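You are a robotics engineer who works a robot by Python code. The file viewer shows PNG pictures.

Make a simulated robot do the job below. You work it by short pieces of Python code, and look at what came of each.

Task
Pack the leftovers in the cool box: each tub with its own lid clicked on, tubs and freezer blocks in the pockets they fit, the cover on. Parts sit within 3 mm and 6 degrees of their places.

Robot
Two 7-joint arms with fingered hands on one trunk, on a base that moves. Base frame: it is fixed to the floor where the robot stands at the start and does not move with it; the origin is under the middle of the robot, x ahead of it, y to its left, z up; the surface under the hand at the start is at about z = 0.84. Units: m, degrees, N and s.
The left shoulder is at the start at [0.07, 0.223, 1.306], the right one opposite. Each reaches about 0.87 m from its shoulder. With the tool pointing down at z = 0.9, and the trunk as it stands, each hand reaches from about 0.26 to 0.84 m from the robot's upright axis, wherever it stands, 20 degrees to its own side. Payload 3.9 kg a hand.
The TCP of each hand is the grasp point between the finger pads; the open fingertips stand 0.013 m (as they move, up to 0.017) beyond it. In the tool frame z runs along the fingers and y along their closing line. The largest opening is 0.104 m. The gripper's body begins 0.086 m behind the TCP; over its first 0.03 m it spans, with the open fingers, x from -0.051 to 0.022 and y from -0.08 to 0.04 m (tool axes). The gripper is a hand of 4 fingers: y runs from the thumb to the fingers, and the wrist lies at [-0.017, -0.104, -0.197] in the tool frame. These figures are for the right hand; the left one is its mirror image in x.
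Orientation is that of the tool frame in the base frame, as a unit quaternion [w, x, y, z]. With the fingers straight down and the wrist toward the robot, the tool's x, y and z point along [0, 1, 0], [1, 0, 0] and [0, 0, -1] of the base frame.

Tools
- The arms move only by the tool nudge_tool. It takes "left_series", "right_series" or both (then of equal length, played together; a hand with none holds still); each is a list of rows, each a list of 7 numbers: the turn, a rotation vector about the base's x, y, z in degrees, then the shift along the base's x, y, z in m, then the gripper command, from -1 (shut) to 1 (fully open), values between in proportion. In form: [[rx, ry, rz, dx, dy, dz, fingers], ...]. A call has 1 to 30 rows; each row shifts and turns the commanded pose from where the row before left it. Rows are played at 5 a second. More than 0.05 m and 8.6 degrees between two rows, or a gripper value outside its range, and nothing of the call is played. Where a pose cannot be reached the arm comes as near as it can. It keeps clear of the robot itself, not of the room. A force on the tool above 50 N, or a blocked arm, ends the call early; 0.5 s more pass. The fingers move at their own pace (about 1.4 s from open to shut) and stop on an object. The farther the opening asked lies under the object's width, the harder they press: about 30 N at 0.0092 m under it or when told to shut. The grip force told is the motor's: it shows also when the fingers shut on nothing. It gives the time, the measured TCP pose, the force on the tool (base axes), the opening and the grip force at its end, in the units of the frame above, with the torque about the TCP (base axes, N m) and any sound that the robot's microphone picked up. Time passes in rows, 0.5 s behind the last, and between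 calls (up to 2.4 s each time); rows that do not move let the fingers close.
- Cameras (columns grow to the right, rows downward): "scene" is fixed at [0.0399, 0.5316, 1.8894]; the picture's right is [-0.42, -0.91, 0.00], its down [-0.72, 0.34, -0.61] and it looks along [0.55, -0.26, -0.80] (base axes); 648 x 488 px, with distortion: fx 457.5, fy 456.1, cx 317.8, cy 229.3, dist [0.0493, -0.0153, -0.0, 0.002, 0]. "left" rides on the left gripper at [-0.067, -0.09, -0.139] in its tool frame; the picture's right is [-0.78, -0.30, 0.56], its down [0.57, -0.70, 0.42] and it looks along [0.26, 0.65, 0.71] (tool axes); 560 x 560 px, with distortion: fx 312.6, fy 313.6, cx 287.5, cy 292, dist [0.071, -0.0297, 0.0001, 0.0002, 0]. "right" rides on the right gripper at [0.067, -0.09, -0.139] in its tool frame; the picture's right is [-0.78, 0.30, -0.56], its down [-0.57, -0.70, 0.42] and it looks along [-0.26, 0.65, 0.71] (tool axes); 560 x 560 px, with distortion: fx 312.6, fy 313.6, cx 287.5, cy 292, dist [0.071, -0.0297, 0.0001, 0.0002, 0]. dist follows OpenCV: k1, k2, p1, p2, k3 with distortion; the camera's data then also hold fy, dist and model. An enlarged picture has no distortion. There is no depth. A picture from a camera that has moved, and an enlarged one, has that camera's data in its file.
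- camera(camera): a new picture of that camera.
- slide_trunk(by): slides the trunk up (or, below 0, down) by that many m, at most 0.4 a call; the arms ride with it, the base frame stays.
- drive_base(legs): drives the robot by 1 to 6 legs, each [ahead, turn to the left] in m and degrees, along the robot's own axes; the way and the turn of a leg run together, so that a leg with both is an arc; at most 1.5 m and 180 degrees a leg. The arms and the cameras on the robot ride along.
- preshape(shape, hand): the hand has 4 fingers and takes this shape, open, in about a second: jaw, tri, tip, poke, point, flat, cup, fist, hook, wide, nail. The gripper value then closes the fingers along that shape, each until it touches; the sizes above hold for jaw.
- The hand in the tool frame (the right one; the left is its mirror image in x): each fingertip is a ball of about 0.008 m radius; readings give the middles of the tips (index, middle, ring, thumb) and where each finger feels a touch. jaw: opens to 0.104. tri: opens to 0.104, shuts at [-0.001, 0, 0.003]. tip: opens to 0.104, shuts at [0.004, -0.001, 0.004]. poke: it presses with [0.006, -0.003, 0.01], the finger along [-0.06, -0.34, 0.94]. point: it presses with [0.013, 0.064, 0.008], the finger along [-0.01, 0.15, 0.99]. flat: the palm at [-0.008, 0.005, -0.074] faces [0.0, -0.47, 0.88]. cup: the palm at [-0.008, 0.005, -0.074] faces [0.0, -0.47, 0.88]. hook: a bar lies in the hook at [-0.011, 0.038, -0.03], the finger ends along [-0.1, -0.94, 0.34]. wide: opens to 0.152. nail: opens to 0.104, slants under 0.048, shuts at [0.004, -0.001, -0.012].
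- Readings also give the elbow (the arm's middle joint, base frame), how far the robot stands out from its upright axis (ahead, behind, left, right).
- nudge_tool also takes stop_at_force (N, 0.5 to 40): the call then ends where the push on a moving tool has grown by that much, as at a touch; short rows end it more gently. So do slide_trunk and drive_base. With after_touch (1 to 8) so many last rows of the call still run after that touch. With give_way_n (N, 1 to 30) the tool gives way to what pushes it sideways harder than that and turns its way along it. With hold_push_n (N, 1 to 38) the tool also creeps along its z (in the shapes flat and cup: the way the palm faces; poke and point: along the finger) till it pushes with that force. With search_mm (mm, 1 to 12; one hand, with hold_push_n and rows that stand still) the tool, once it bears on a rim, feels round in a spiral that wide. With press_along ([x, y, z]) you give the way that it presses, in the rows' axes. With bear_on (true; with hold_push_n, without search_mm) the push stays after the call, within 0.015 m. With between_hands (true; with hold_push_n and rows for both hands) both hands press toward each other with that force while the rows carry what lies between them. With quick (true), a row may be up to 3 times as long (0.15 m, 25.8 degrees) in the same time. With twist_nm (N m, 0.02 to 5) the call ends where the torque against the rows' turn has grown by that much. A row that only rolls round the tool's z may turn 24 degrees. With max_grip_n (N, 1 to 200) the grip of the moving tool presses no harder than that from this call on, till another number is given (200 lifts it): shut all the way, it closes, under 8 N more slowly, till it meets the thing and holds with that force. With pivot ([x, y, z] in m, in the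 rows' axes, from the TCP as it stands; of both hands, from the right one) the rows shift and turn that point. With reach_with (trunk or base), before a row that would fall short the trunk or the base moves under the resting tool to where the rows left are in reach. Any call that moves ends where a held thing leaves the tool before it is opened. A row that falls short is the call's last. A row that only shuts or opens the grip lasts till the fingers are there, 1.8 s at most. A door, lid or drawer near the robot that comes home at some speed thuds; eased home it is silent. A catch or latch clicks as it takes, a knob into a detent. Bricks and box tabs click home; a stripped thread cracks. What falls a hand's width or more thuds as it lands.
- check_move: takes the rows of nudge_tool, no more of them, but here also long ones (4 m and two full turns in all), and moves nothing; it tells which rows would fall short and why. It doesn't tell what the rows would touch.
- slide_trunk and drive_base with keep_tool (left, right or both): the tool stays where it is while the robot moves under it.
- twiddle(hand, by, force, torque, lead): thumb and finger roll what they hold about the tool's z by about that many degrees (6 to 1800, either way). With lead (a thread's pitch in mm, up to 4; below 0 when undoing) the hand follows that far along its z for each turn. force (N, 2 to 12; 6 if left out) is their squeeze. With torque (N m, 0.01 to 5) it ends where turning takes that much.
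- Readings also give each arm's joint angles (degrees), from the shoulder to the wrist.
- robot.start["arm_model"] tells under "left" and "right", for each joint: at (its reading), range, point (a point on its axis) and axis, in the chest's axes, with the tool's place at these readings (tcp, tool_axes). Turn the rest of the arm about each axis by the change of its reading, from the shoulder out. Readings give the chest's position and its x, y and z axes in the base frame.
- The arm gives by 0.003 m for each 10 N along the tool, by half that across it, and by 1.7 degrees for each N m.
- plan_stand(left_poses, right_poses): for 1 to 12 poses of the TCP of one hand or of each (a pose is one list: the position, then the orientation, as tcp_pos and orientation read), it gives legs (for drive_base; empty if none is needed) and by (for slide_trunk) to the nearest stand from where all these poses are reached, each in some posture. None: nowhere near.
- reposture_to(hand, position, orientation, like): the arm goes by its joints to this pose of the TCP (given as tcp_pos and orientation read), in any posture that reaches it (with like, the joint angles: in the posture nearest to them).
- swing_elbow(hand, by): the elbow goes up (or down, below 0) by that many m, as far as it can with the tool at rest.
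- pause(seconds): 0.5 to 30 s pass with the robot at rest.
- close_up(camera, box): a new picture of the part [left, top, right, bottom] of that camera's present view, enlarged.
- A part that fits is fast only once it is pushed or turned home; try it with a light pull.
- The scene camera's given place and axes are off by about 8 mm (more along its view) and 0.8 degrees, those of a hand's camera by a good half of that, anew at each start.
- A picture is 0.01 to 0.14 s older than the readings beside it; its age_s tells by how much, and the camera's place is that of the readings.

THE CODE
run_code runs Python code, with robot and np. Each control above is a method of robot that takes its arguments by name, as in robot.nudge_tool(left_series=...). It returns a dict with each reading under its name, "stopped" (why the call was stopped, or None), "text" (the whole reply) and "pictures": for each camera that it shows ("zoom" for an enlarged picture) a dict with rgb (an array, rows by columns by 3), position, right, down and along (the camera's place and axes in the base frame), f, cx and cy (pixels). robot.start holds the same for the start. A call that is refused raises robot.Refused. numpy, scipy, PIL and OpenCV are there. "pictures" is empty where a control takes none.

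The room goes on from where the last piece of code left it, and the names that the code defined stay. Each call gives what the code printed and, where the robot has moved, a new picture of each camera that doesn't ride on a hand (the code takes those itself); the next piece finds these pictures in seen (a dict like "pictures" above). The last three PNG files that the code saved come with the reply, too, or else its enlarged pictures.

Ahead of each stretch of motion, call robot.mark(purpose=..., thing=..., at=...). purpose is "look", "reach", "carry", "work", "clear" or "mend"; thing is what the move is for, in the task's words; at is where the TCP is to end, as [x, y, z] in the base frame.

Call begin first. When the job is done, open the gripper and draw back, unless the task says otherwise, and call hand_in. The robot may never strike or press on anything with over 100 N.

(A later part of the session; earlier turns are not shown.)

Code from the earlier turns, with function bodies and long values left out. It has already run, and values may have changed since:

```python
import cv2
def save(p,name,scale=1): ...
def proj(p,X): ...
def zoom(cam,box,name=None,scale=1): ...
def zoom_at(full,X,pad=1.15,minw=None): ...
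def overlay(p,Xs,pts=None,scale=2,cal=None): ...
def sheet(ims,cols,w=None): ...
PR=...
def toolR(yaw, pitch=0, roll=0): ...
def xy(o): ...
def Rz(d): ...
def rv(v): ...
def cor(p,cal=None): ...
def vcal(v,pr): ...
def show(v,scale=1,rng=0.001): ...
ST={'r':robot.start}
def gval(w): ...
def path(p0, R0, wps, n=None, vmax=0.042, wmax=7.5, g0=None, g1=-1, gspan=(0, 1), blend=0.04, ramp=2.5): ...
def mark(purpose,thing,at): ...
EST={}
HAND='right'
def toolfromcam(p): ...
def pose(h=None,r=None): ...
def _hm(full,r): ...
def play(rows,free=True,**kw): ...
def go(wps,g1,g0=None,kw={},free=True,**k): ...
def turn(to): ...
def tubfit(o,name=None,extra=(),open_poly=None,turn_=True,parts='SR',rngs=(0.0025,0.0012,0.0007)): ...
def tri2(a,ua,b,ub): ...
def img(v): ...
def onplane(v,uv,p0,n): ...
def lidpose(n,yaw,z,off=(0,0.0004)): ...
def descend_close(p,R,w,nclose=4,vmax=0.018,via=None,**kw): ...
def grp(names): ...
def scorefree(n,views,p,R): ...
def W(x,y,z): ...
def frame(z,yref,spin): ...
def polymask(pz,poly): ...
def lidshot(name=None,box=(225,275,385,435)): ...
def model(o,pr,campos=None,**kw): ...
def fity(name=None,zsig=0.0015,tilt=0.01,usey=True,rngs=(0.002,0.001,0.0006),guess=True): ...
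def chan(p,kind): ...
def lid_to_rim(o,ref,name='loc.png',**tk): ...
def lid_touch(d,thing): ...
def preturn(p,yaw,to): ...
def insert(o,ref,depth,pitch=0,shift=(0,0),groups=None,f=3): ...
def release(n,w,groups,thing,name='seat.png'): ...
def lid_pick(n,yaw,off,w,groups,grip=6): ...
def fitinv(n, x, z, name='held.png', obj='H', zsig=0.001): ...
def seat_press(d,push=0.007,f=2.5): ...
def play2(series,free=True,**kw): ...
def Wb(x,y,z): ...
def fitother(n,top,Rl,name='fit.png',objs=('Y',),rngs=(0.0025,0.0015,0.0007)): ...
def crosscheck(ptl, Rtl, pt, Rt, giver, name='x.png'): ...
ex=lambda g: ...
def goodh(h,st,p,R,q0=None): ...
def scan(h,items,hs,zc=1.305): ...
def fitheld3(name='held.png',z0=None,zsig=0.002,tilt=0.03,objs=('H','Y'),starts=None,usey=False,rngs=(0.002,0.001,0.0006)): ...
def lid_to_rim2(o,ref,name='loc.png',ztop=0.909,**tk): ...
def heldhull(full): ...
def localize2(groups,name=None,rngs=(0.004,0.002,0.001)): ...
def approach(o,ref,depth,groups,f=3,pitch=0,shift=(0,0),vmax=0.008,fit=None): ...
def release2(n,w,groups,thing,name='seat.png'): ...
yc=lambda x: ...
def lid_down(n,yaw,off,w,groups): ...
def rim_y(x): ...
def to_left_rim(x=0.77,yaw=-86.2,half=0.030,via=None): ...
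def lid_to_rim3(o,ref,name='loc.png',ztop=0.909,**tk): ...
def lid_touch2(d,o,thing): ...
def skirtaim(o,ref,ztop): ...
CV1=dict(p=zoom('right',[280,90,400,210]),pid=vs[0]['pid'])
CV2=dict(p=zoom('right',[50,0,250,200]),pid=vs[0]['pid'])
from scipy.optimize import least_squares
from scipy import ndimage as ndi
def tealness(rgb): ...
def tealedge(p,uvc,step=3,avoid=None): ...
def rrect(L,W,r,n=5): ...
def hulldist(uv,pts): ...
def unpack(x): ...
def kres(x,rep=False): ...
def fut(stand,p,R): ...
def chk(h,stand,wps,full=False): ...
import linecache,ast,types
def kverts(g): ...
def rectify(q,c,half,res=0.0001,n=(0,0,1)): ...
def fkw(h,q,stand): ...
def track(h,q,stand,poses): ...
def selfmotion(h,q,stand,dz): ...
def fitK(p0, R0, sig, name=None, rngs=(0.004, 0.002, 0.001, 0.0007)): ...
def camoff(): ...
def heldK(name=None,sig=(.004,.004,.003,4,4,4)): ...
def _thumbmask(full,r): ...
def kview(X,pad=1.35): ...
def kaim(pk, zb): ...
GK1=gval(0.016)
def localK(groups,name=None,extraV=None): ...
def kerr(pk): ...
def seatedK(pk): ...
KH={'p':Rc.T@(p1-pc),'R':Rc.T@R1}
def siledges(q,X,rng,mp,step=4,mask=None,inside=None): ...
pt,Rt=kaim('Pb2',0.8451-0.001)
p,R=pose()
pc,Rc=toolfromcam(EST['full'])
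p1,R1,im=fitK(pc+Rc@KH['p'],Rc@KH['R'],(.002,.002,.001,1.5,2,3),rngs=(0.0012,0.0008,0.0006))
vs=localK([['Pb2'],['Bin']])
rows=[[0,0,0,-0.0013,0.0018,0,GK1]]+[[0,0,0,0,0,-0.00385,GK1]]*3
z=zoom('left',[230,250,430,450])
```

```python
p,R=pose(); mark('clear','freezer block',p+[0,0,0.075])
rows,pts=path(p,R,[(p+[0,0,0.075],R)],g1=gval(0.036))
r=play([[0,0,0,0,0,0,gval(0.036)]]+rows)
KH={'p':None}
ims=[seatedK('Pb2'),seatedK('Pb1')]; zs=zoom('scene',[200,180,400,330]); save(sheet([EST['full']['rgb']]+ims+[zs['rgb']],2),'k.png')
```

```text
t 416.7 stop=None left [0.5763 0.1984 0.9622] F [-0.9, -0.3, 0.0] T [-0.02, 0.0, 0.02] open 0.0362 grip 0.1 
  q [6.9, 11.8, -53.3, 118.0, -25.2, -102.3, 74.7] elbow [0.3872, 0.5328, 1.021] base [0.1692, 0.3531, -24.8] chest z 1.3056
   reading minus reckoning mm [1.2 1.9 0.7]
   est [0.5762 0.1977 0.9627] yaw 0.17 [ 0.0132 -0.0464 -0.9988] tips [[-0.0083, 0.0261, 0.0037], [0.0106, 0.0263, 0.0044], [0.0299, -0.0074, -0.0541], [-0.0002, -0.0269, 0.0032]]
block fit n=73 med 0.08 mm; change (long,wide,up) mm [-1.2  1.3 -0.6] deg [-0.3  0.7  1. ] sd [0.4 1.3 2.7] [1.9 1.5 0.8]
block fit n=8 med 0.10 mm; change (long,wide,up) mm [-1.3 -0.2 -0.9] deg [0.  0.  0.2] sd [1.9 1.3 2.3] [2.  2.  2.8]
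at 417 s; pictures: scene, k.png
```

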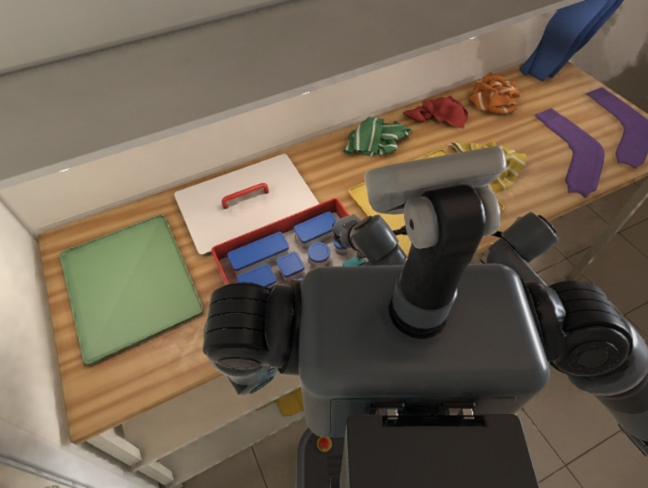

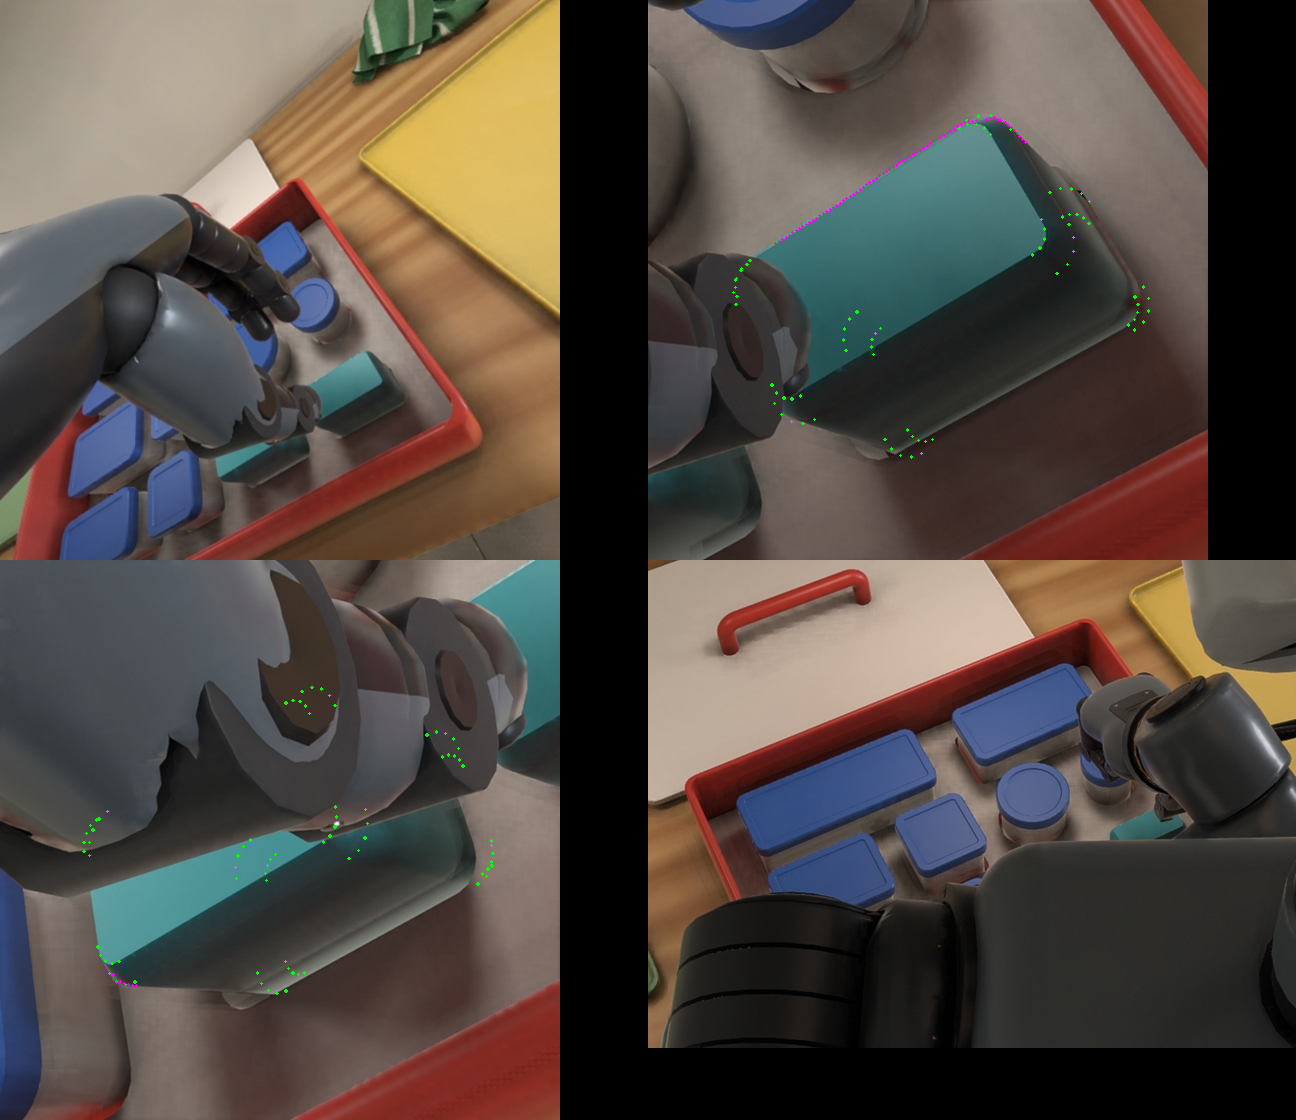

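```python
print({k:round(float(PR[k]),4) for k in PR if k.startswith(('C.','B','zc','zr','wall')) or k in('Lc','Wc','rc','Lbox','Wbox')})
print([k for k in PR if not k.startswith('v') and '.' not in k])
def src(name):
    out=[]
    for i in range(1,240):
        s_=''.join(linecache.getlines('code%d'%i))
        try: t_=ast.parse(s_)
        except Exception: continue
        out+=[(i,ast.get_source_segment(s_,nd)) for nd in t_.body if isinstance(nd,ast.FunctionDef) and nd.name==name]
    return out
for i,s_ in src('model'):
    if "'C'" in s_ or "Bin" in s_: print(i,s_)
z1=zoom('scene',[170,215,250,275]); z2=zoom('scene',[205,165,290,229])
save(sheet([z1['rgb'],z2['rgb'],CV1['p']['rgb'],CV2['p']['rgb']],2),'cv.png')
```

```text
{'zr': 0.9163, 'C.x': 0.9327, 'C.y': 0.3645, 'C.a': 91.0439, 'zc': 0.8565, 'Lc': 0.3706, 'Wc': 0.2557, 'rc': 0.012}
['zt', 'zl', 'zp', 'hl', 'dl', 'dp', 'rt', 'rl', 'rp', 'W1', 'W2', 'Llong', 'Lnug', 'Lcar', 'Lbean', 'Lb', 'Wb', 'pyaw', 'scene0', 'scene1', 'scene2', 'scene3', 'scene4', 'scene5', 'left0', 'left1', 'left2', 'left3', 'left4', 'left5', 'right0', 'right1', 'right2', 'right3', 'right4', 'right5', 'Li', 'Wi', 'ri', 'tw', 'zr', 'z0', 'zc', 'Lc', 'Wc', 'rc', 'zk', 'rk', 'ht', 'ib', 'zb', 'hb', 'tt']
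12 def model(o,pr,campos=None,**kw):
    k,n=o[0],o[1:]
    if k=='B':
        if o=='Bin':
            X,N=contour(pr['box.x'],pr['box.y'],pr['zp'],pr['pyaw'],pr['Li'],pr['Wi'],pr['ri'],ns=24)
            if campos is not None: X[((campos-X)*N).sum(1)>0,2]=pr['zr']
        else:
            X,N=contour(pr['box.x'],pr['box.y'],pr['zr'],pr['pyaw'],pr['Li']+2*pr['tw'],pr['Wi']+2*pr['tw'],pr['ri']+pr['tw'],ns=24)
            if campos is not None: X[((campos-X)*N).sum(1)>0,2]=pr['z0']
        return X,N
    x,y,a=[pr[o+'.'+s] for s in 'xya']
    if k=='C': return contour(x,y,pr['zc'],a,pr['Lc'],pr['Wc'],pr['rc'],ns=24)
    if k=='K':
        X,N=contour(x,y,pr['zk']-0.0015,a,pr['Lb'],pr['Wb'],pr['rk'])
        if campos is not None: X[((campos-X)*N).sum(1)>0,2]=pr['z0']+0.004
        return X,N
    Ln,Wn=DIM[n]; L_,W_=pr[Ln],pr[Wn]; rnd=n in('rnd','rs')
    if k=='T': return contour(x,y,pr['zt'],a,L_-0.0015,W_-0.0015,None if rnd else pr['rt'],**kw)
    if k=='P': return contour(x,y,pr['zp'],pr['pyaw'],L_+2*pr['dp'],W_+2*pr['dp'],None if rnd else pr['rp'],**kw)
    if k=='L':
        X,N=contour(x,y,pr['zl'],a,L_+2*pr['dl'],W_+2*pr['dl'],None if rnd else pr['rl'],**kw)
        if campos is not None:
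            near=((campos-X)*N).sum(1)>0; X[near,2]-=pr['hl']-0.0003; X[~near,2]-=0.0005
        return X,N
at 417 s; pictures: cv.png
```

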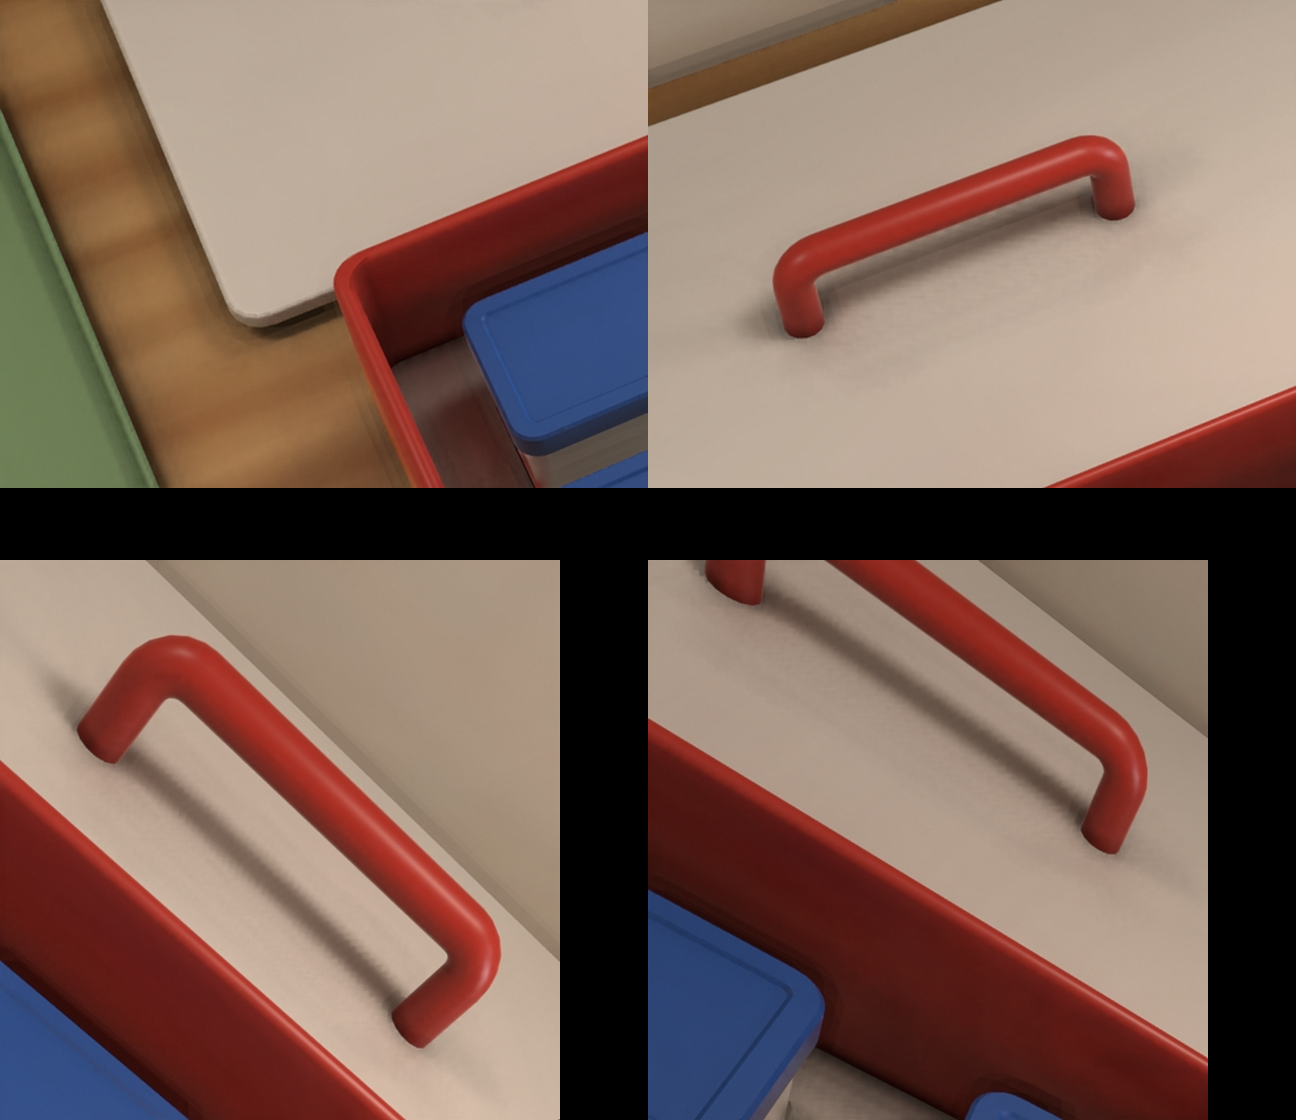

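```python
CG=dict(L=0.3725,W=0.2565,r=0.013,c=0.001,tp=0.006,d=0.0655,h=0.0335,rt=0.007,rb=0.012)
def covermodel(g,p,R,cam):
    # cover frame: x along the length, origin in the middle of the top; returns edge points, normals, kind
    c=R.T@(cam-p); P,N=rrect(g['L'],g['W'],g['r'],ns=70,nc=4); P=np.c_[P,np.zeros(len(P))]; N=np.c_[N,np.zeros(len(N))]
    d=c-P; f=(d*N).sum(1)/d[:,2]; near=f>0; P[near,2]=-g['tp']; lowv=f<-1; mid=~near&~lowv; P[mid,2]=-g['c']; P[lowv]-=N[lowv]*g['c']; kind=np.where(near,1,0)
    s=np.linspace(-1,1,30)*(g['d']-g['rb']-0.002); Cs=[np.c_[s,0*s,0*s+g['h']]]; Ts=[np.tile([1.,0,0],(30,1))]
    for sg in (1,-1):
        zz=np.linspace(0.004,g['h']-g['rb']-0.001,10); Cs.append(np.c_[0*zz+sg*g['d'],0*zz,zz]); Ts.append(np.tile([0,0,1.],(10,1)))
        a=np.radians(np.linspace(10,80,6)); Cs.append(np.c_[sg*(g['d']-g['rb']+g['rb']*np.cos(a)),0*a,g['h']-g['rb']+g['rb']*np.sin(a)]); Ts.append(np.c_[-sg*np.sin(a),0*a,np.cos(a)])
    C_=np.concatenate(Cs); T_=np.concatenate(Ts); v=c-C_; v-=T_*(v*T_).sum(1)[:,None]; D=np.linalg.norm(v,axis=1)[:,None]; v/=D; u=np.cross(T_,v); k=g['rt']/D
    n1,n2=u*np.sqrt(1-k*k)+v*k,-u*np.sqrt(1-k*k)+v*k
    X=np.r_[P,C_+g['rt']*n1,C_+g['rt']*n2]; return X@R.T+p,np.r_[N,n1,n2]@R.T,np.r_[kind,np.full(2*len(C_),2)]
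def iscream(c): return (c[:,0]>95)&(c[:,2]>0.72*c[:,0])&(c[:,0]>1.06*c[:,2])
def isred(c): return (c[:,0]>1.9*c[:,1])&(c[:,0]>40)
def findedges(v,X,N,kind,rng):
    q=v['q']; 
    if 'F' not in v: v['B']=cv2.GaussianBlur(q['rgb'].astype(np.float32),(0,0),1.0); v['F']=np.sqrt(v['B']+2)
    uv=proj(q,X); dist=np.linalg.norm(X-q['position'],axis=1); mp=((X-q['position'])@q['along'])/q['f']; H,W=q['rgb'].shape[:2]
    T=np.cross(N,X-q['position']); fl=kind!=2; T[fl]=np.cross(N[fl],v['up']); T/=np.linalg.norm(T,axis=1)[:,None]
    t=proj(q,X+1e-4*T)-uv; t/=np.linalg.norm(t,axis=1)[:,None]; n=np.c_[t[:,1],-t[:,0]]; n*=np.sign(((proj(q,X+1e-4*N)-uv)*n).sum(1))[:,None]
    smp=lambda A,Q:np.stack([ndi.map_coordinates(A[...,c],[Q[:,1],Q[:,0]],order=1,mode='nearest') for c in range(3)],1)
    I=[];M=[]
    for i in range(len(X)):
        if mp[i]<=0: continue
        R_=max(2.5,rng/mp[i]); a=uv[i]
        if min(a[0],a[1],W-1-a[0],H-1-a[1])<R_+3: continue
        if v.get('mask') and v['mask'](np.array([a,a+R_*n[i],a-R_*n[i]])).any(): continue
        o=np.arange(-R_-1,R_+1.01,0.5); pr=sum(smp(v['F'],a+k*t[i]+o[:,None]*n[i]) for k in (-1.5,0,1.5))/3
        gg=np.linalg.norm(pr[2:]-pr[:-2],axis=1); j=int(np.argmax(gg))
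        if j==0 or j==len(gg)-1 or gg[j]<0.4: continue
        E=a+(o[j+1]+0.25*(gg[j-1]-gg[j+1])/(gg[j-1]-2*gg[j]+gg[j+1]-1e-9))*n[i]; w=max(4,0.002/mp[i])
        ci,co,cd=[smp(v['B'],(E+k*n[i])[None]) for k in (-w,w,-max(8,0.008/mp[i]))]
        ok=(isred(ci)&iscream(co)) if kind[i]==2 else (iscream(cd)&(ci.sum()>co.sum()))
        if ok[0]: I.append(i); M.append(E)
    I=np.array(I,int); return I,np.array(M).reshape(-1,2),n[I],mp[I]
def fitC(views,p0,R0,sig,geo=(),rngs=(0.004,0.002,0.001),kinds=(0,1,2),shift=0.0007,pr=True):
    sig=np.array(sig,float)*[1,1,1,np.pi/180,np.pi/180,np.pi/180]; ids=sorted(set(v['id'] for v in views if v.get('id'))); x=np.zeros(6+len(geo)+3*len(ids)); SG=np.r_[sig,[0.003]*len(geo),[shift]*3*len(ids)]
    def un(x):
        g=dict(CG); g.update({k:CG[k]+x[6+i] for i,k in enumerate(geo)}); return g,p0+x[:3],rv(x[3:6])@R0,dict(zip(ids,x[6+len(geo):].reshape(-1,3)))
    def mod(x,v): g,p,R,sh=un(x); return covermodel(g,p+sh.get(v.get('id'),0),R,v['q']['position'])
    for rng in rngs:
        for v in views:
            v['up']=un(x)[2][:,2]; X,N,kd=mod(x,v); I,M,n,mp=findedges(v,X,N,kd,rng); s=np.isin(kd[I],v.get('kinds',kinds)); v['e']=(I[s],M[s],n[s],mp[s])
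        c=max(0.00025,rng/4)
        def rs(x,v): I,M,n,mp=v['e']; return ((proj(v['q'],mod(x,v)[0][I])-M)*n).sum(1)*mp if len(I) else np.zeros(0)
        def res(x): d=np.concatenate([rs(x,v) for v in views])/c; return np.r_[np.sign(d)*np.sqrt(2*np.log1p(d*d/2))*0.4,x/SG]
        s=least_squares(res,x,x_scale=np.r_[[.001]*3,[.005]*3,[.001]*(len(x)-6)],max_nfev=25); x=s.x
    sd=np.sqrt(np.diag(np.linalg.inv(s.jac.T@s.jac))); g,p,R,sh=un(x)
    if pr:
        print('cover',p.round(4),'a %.2f'%np.degrees(np.arctan2(R[1,0],R[0,0])),'lean deg',np.degrees(R[:2,2]).round(2),'sd',(sd[:3]*1000).round(2),np.degrees(sd[3:6]).round(2),' '.join('%d/%.2f'%(len(v['e'][0]),np.median(abs(rs(x,v)))*1000 if len(v['e'][0]) else 0) for v in views),{k:(sh[k]*1000).round(1) for k in sh})
        if geo: print({k:'%.1f(%.1f)'%(g[k]*1000,sd[6+i]*1000) for i,k in enumerate(geo)})
    return g,p,R,[overlay(v['p'],[mod(x,v)[0]],v['e'][1],1,v.get('cal')) for v in views]
def sview(box): z=zoom('scene',box); return dict(p=z,q=cor(z))
SV0=[sview([170,175,290,265]),sview([225,145,335,228]),sview([205,165,290,229])]
oldv=[dict(p=v['p'],q=cor(v['p'],vcal(v,PR)),cal=vcal(v,PR),id=v['pid'],kinds=(2,)) for v in (CV1,CV2)]
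g_,pC,RC,ims=fitC(SV0+oldv,np.r_[xy('C'),PR['zc']],Rz(PR['C.a']),(.005,.005,.002,.02,.02,1),geo=('d','h','rt','rb','tp','L','W'))
save(sheet(ims,3),'cv.png')
```

```text
cover [0.934  0.3651 0.8561] a 91.10 lean deg [-0.  0.] sd [0.58 0.12 0.75] [0.02 0.02 0.03] 218/0.05 204/0.04 138/0.07 121/0.09 76/0.08 {'v83_': array([-0.2,  0.2,  0.2]), 'v96_': array([-0.2, -0.1, -0.5])}
{'d': '65.1(0.1)', 'h': '34.4(0.4)', 'rt': '7.6(0.0)', 'rb': '12.4(0.3)', 'tp': '6.3(1.1)', 'L': '372.5(0.3)', 'W': '256.8(0.9)'}
at 417 s; pictures: cv.png
```

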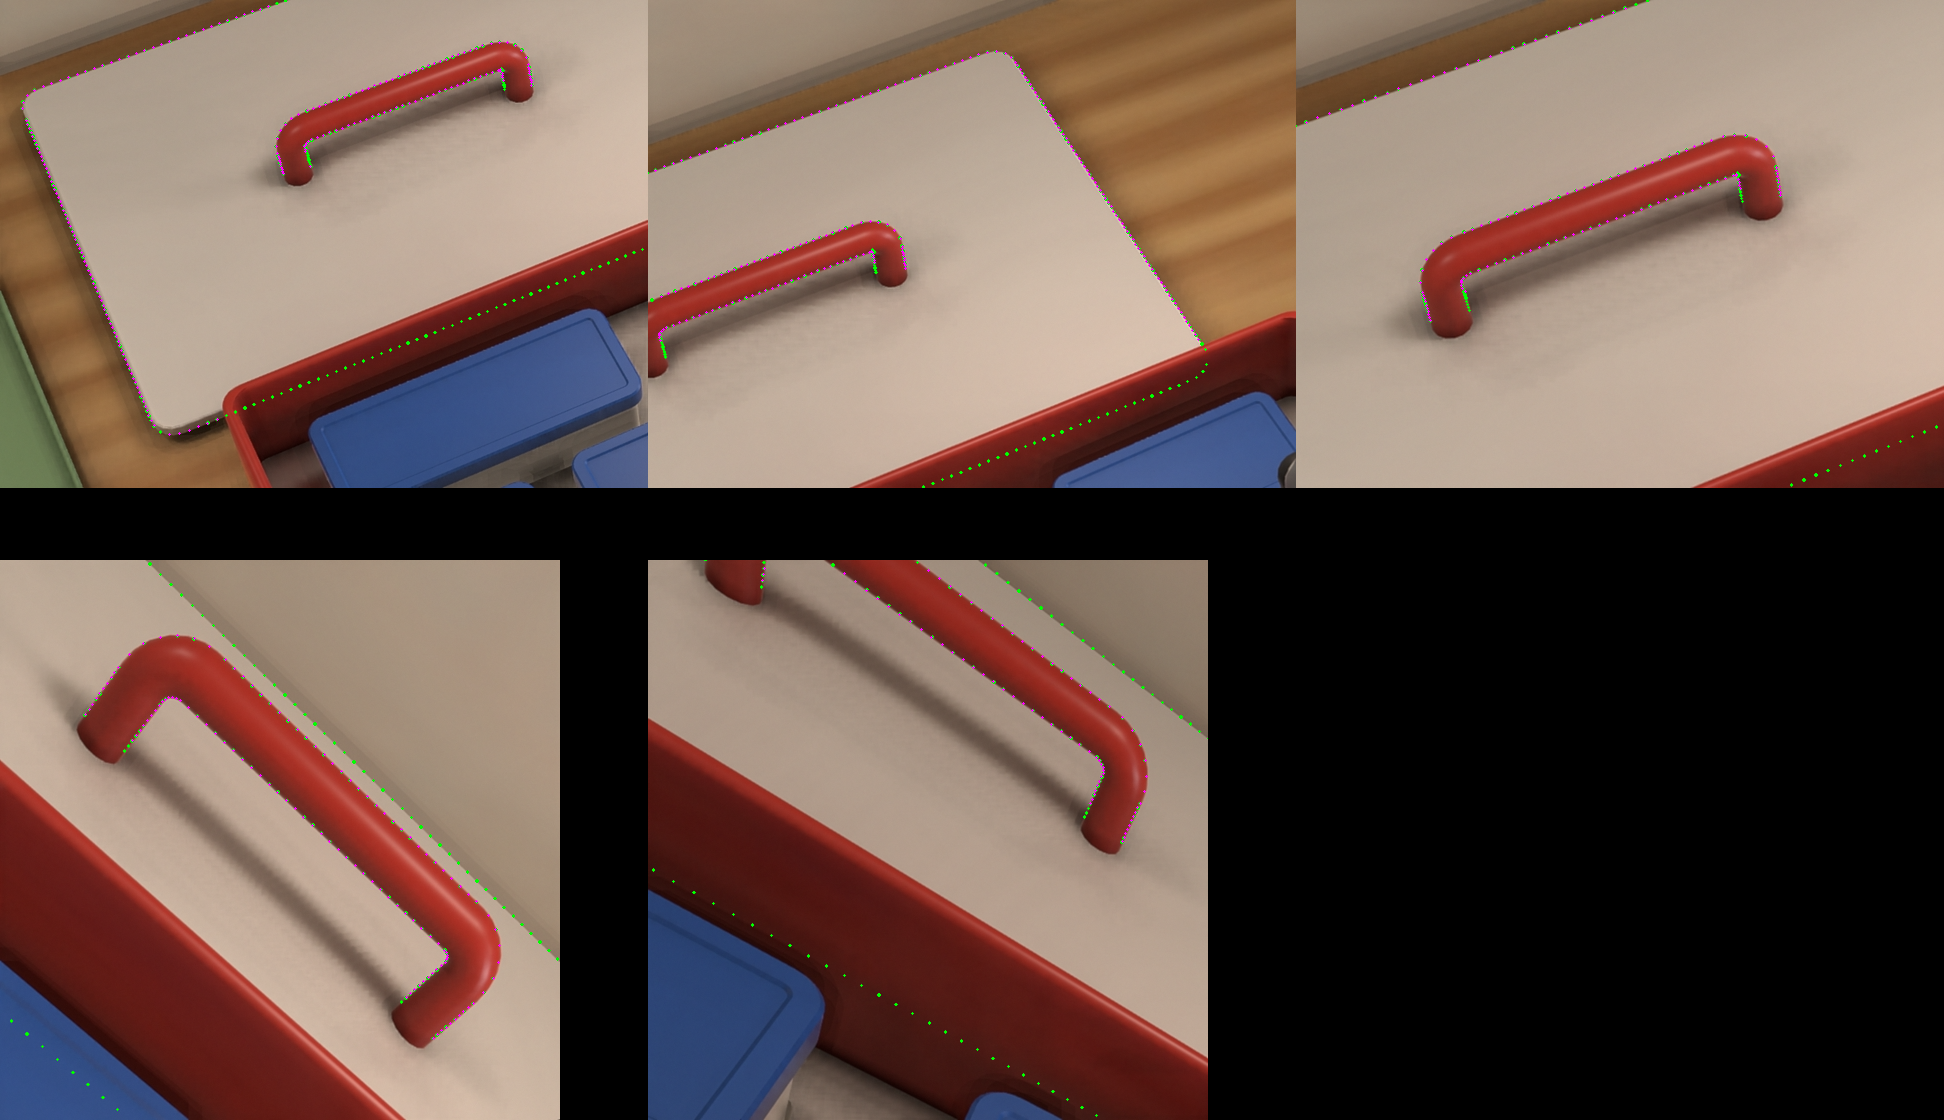

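```python
CG.update(g_); aC=np.degrees(np.arctan2(RC[1,0],RC[0,0])); Rk=toolR(aC-90); pk=pC+[0,0,CG['h']-0.0045]+Rk@[-0.0005,0.0008,0]; print(pk)
mark('reach','cover',pk)
r=go([(np.r_[0.80,0.31,0.962],Rk),(pk+[0,0,0.05],Rk),(pk,Rk)],gval(0.042),g0=gval(0.036),blend=0.03)
def hview(box=None,X=None,pad=1.2,id='hand'):
    full=EST['full']; z=zoom(HAND,box) if box is not None else (zoom_at(full,X,pad) if X is not None else full); mk=_hm(full,ST['r'])
    return dict(p=z,q=cor(z),mask=lambda m:~mk(z,m),id=id)
save(EST['full'],'l.png',2)
```

```text
[0.9348 0.3646 0.8859]
t 420.1 stop=None left [0.9353 0.3628 0.8856] F [-0.3, 0.2, 0.4] T [0.03, 0.03, 0.0] open 0.0416 grip 0.1 
  q [28.5, 26.9, -21.3, 68.4, 7.4, -61.0, 49.5] elbow [0.5246, 0.5449, 1.089] base [0.1692, 0.3531, -24.8] chest z 1.3057
   reading minus reckoning mm [ 0.8 -1.1 -0.7]
   est [0.9355 0.3636 0.8853] yaw 0.97 [ 0.0048 -0.0014 -1.    ] tips [[-0.0093, 0.0296, 0.004], [0.0107, 0.029, 0.0046], [0.0299, -0.0074, -0.0541], [0.0003, -0.0306, 0.0033]]
at 420 s; pictures: scene, l.png
```

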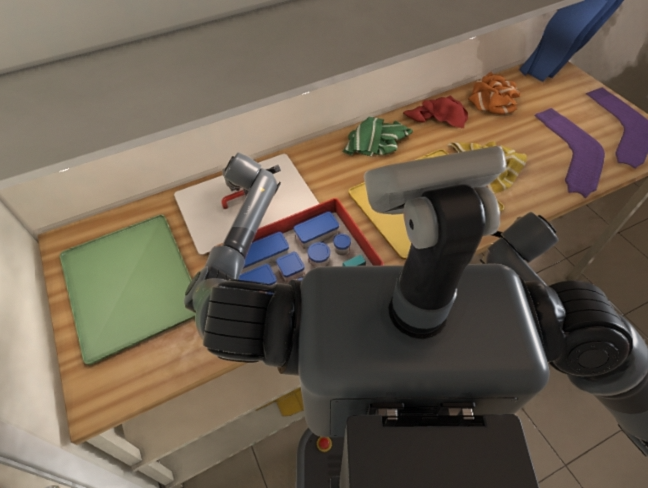

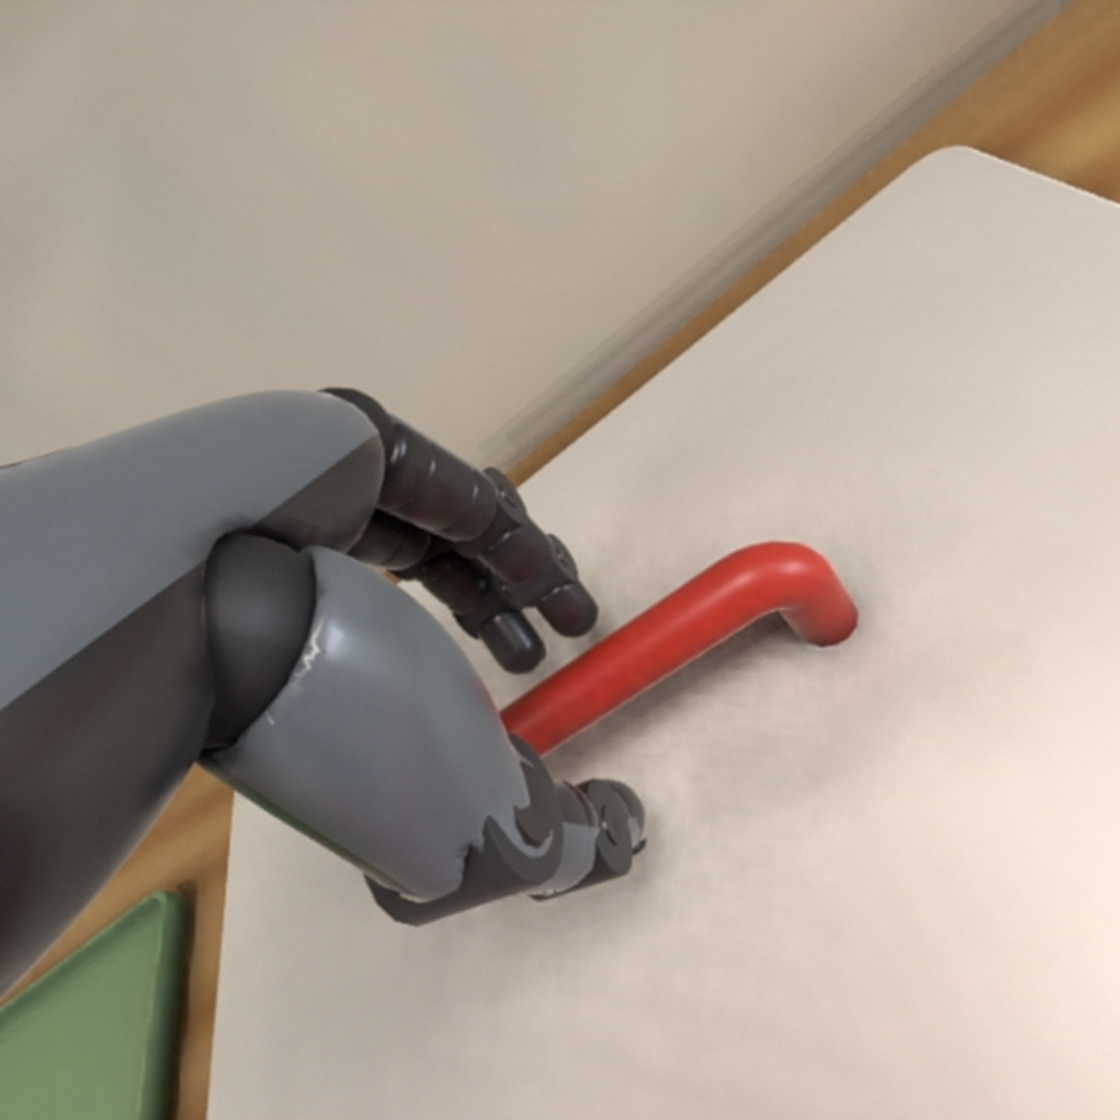

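```python
def hviews(): return [hview([380,20,560,200],id=None),hview([240,110,420,290],id=None),hview([240,220,440,420],id=None),hview([30,380,210,560],id=None)]
HV=hviews(); g2,p2,R2,ims=fitC(HV,pC+camoff(),RC,(.005,.005,.005,2,2,2)); pc,Rc=toolfromcam(EST['full'])
print('map',p2-camoff(),'vs',pC,'in tool',Rc.T@(p2-pc),'bar in tool',Rc.T@(p2+R2@[0,0,CG['h']]-pc)); save(sheet(ims,2),'cv.png')
CH={'p':Rc.T@(p2-pc),'R':Rc.T@R2}
```

```text
cover [0.9337 0.3649 0.8558] a 91.07 lean deg [ 0.12 -0.05] sd [0.25 0.15 0.19] [0.06 0.09 0.1 ] 33/0.02 39/0.03 39/0.04 34/0.04 {}
map [0.9334 0.3644 0.8563] vs [0.934  0.3651 0.8561] in tool [ 0.0009 -0.0022  0.029 ] bar in tool [ 0.0008 -0.002  -0.0054]
at 420 s; pictures: cv.png
```

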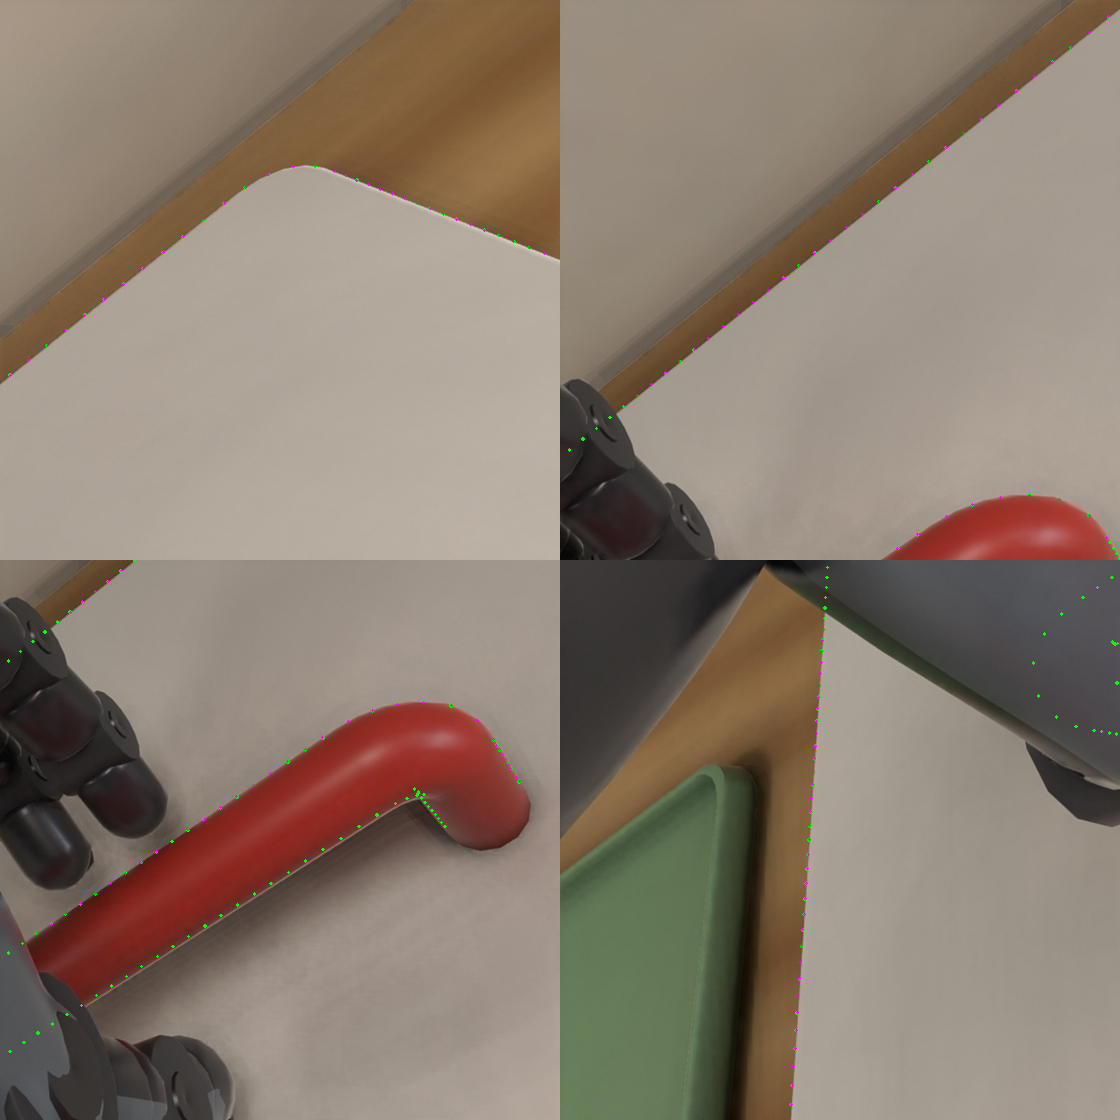

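```python
r=play([[0,0,0,0,0,0,-1]],max_grip_n=32)
def heldC(sig=(.004,.004,.004,2,2,2),rngs=(0.006,0.003,0.001)):
    pc,Rc=toolfromcam(EST['full']); g2,p2,R2,ims=fitC(hviews(),pc+Rc@CH['p'],Rc@CH['R'],sig,rngs=rngs); CH['p'],CH['R']=Rc.T@(p2-pc),Rc.T@R2
    print('  in tool mm',(CH['p']*1000).round(1),'bar',((CH['p']+CH['R']@[0,0,CG['h']])*1000).round(1),'map',(p2-camoff()).round(4)); return ims
ims=heldC(); save(sheet(ims,2),'cv.png')
```

```text
t 423.0 stop=None left [0.9349 0.3633 0.8855] F [-0.2, -0.5, -0.9] T [-0.03, 0.03, -0.01] open 0.0 grip 30.2 
  q [28.3, 27.0, -21.3, 68.7, 7.4, -61.1, 49.5] elbow [0.5238, 0.5489, 1.0895] base [0.1692, 0.3531, -24.8] chest z 1.3056
   left_mean force : [0.09, 0.05, 0.01]
   left_touch : [[-0.0075, 0.0084, -0.0175], [0.013, 0.011, -0.015], None, [-0.0023, -0.006, -0.0182]]
   reading minus reckoning mm [-0.3  0.4 -0.1]
   est [0.9353 0.3638 0.8852] yaw 0.99 [ 0.0035 -0.0012 -1.    ] tips [[-0.0072, 0.0045, 0.0039], [0.0114, -0.0016, 0.0006], [0.0309, -0.0051, -0.0636], [-0.0002, -0.0047, -0.0003]]
cover [0.9343 0.3687 0.8574] a 90.91 lean deg [0.36 1.74] sd [2.6  0.36 3.01] [1.03 1.1  0.67] 6/0.62 9/0.13 15/0.08 0/0.00 {}
  in tool mm [ 4.1 -1.2 27.4] bar [ 5.1 -0.9 -7. ] map [0.9341 0.3678 0.8578]
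at 423 s; pictures: scene, cv.png
```

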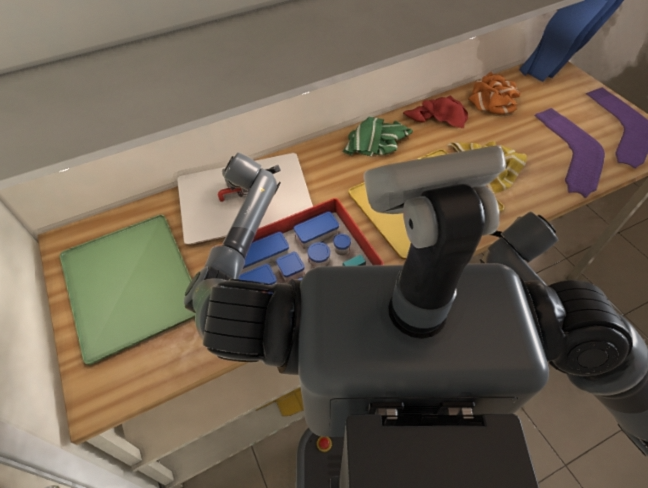

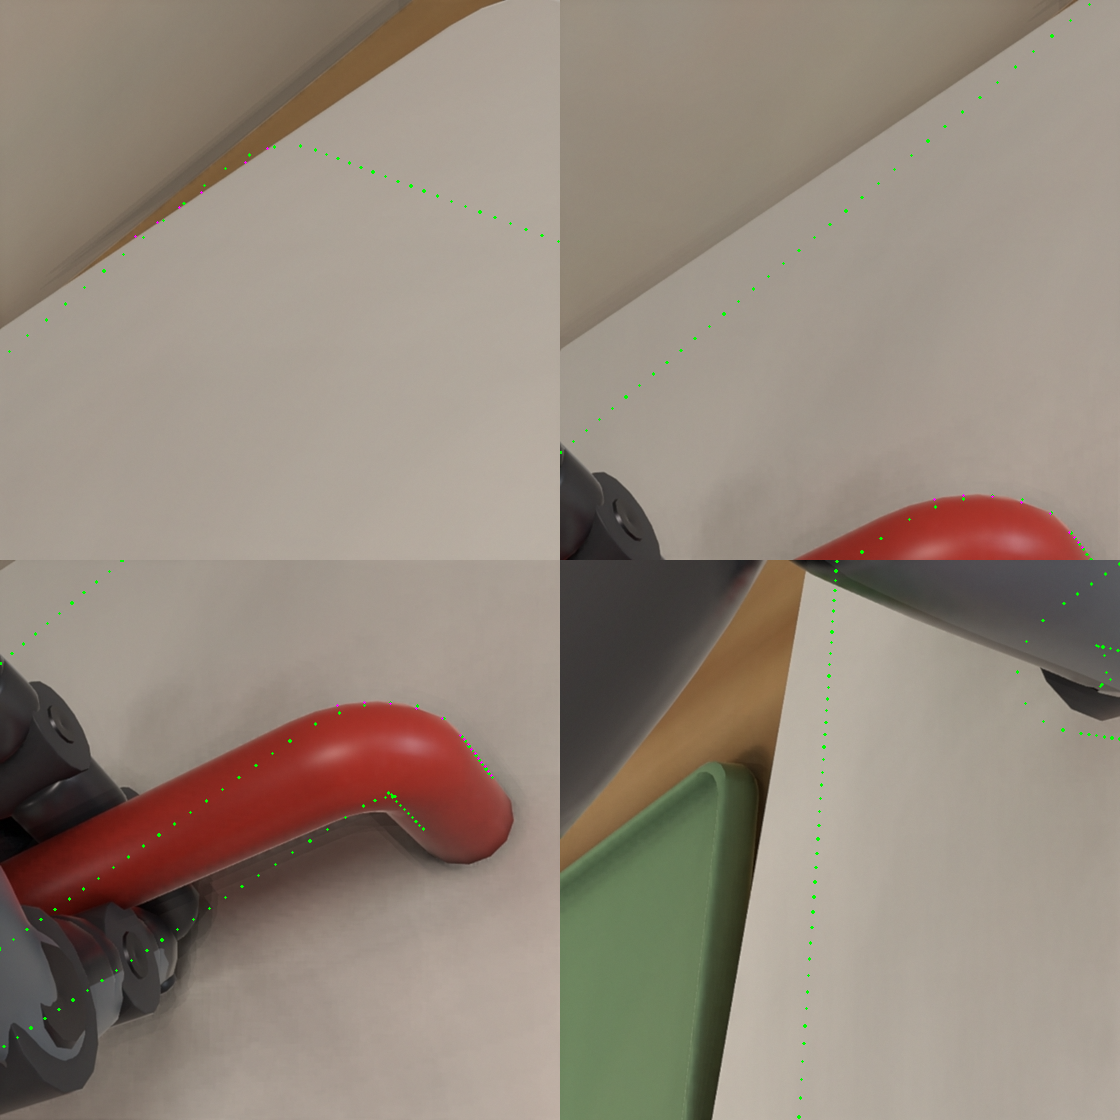

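```python
SV=[sview([165,160,290,254]),sview([240,140,340,215])]
g2,p3,R3,ims=fitC(SV,pC+[0.002,0,0.012],Rz(aC-8),(.01,.005,.003,5,5,5),rngs=(0.015,0.008,0.004,0.002))
HV=hviews()+[hview(id=None)]
g2,p2,R2,ims2=fitC(HV,p3+camoff(),R3,(.01,.01,.01,5,5,5),rngs=(0.012,0.006,0.003,0.001))
for v in HV: v['id']='hand'
g2,p3,R3,ims3=fitC(SV+HV,p2,R2,(.01,.01,.01,5,5,5),rngs=(0.004,0.002,0.001))
save(sheet(ims3[:2]+ims3[-1:]+ims3[2:5],3),'cv.png')
```

```text
cover [0.9392 0.3678 0.8721] a 78.60 lean deg [-1.98  1.87] sd [0.54 0.15 0.57] [0.13 0.12 0.09] 148/0.04 92/0.03 {}
cover [0.9386 0.3679 0.8725] a 78.63 lean deg [-1.84  1.82] sd [0.33 0.13 0.31] [0.07 0.1  0.16] 17/0.14 38/0.14 22/0.07 33/0.23 97/0.16 {}
cover [0.939  0.3678 0.8724] a 78.64 lean deg [-1.94  1.8 ] sd [0.25 0.07 0.26] [0.04 0.05 0.04] 148/0.04 92/0.07 17/0.16 38/0.21 22/0.10 33/0.17 97/0.15 {'hand': array([-0.3,  0.1, -0.1])}
at 423 s; pictures: cv.png
```

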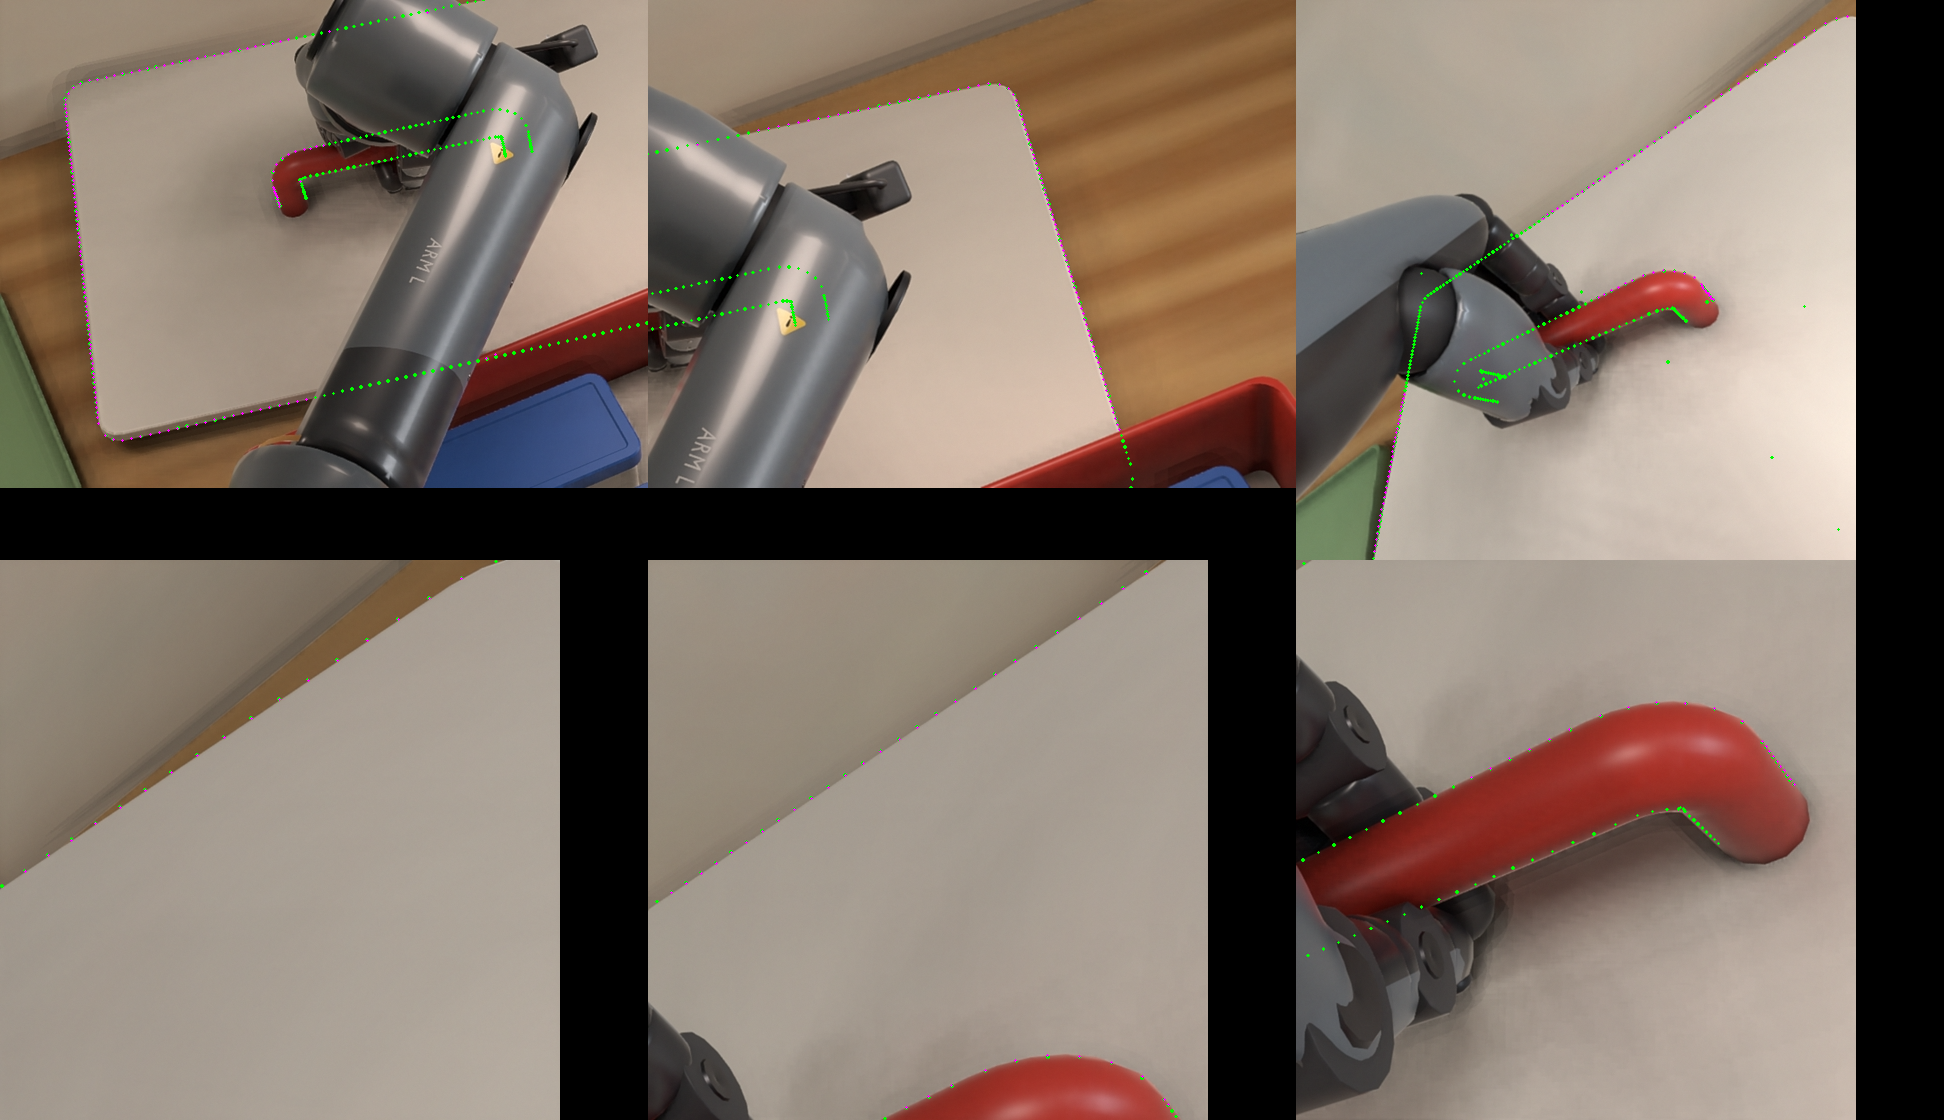

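```python
pc,Rc=toolfromcam(EST['full']); CH={'p':Rc.T@(p2-pc),'R':Rc.T@R2}; print(CH['p'],CH['p']+CH['R']@[0,0,CG['h']])
zb=zoom('scene',[275,185,395,275]); pos=cor(zb)['position']
keep={k:PR[k] for k in ('box.x','box.y','pyaw')}; print(keep)
vb=[dict(p=zb,objs=['Bin','Bout'])]
im0=overlay(zb,[model(o,PR,pos)[0] for o in ('Bin','Bout')],None,2)
save(im0,'box.png')
P_,_=rrect(CG['L'],CG['W'],CG['r'],ns=10,nc=8); X=np.c_[P_,np.full(len(P_),-0.003)]@R3.T+p3
loc=(X-[PR['box.x'],PR['box.y'],0])@Rz(PR['pyaw']-90); print('gap to box mm',(loc[:,0].min()-PR['Wi']/2-PR['tw'])*1000,'max x',X[:,0].max(),'z range',X[:,2].min(),X[:,2].max())
```

```text
[0.0031 0.0031 0.0124] [ 0.0042  0.0021 -0.022 ]
{'box.x': 0.6444514112355868, 'box.y': 0.3269189554831379, 'pyaw': 91.60882734325591}
gap to box mm 3.1550536347346707 max x 1.0992093781327572 z range 0.8600837573071525 0.8787656398299499
at 423 s; pictures: box.png
```

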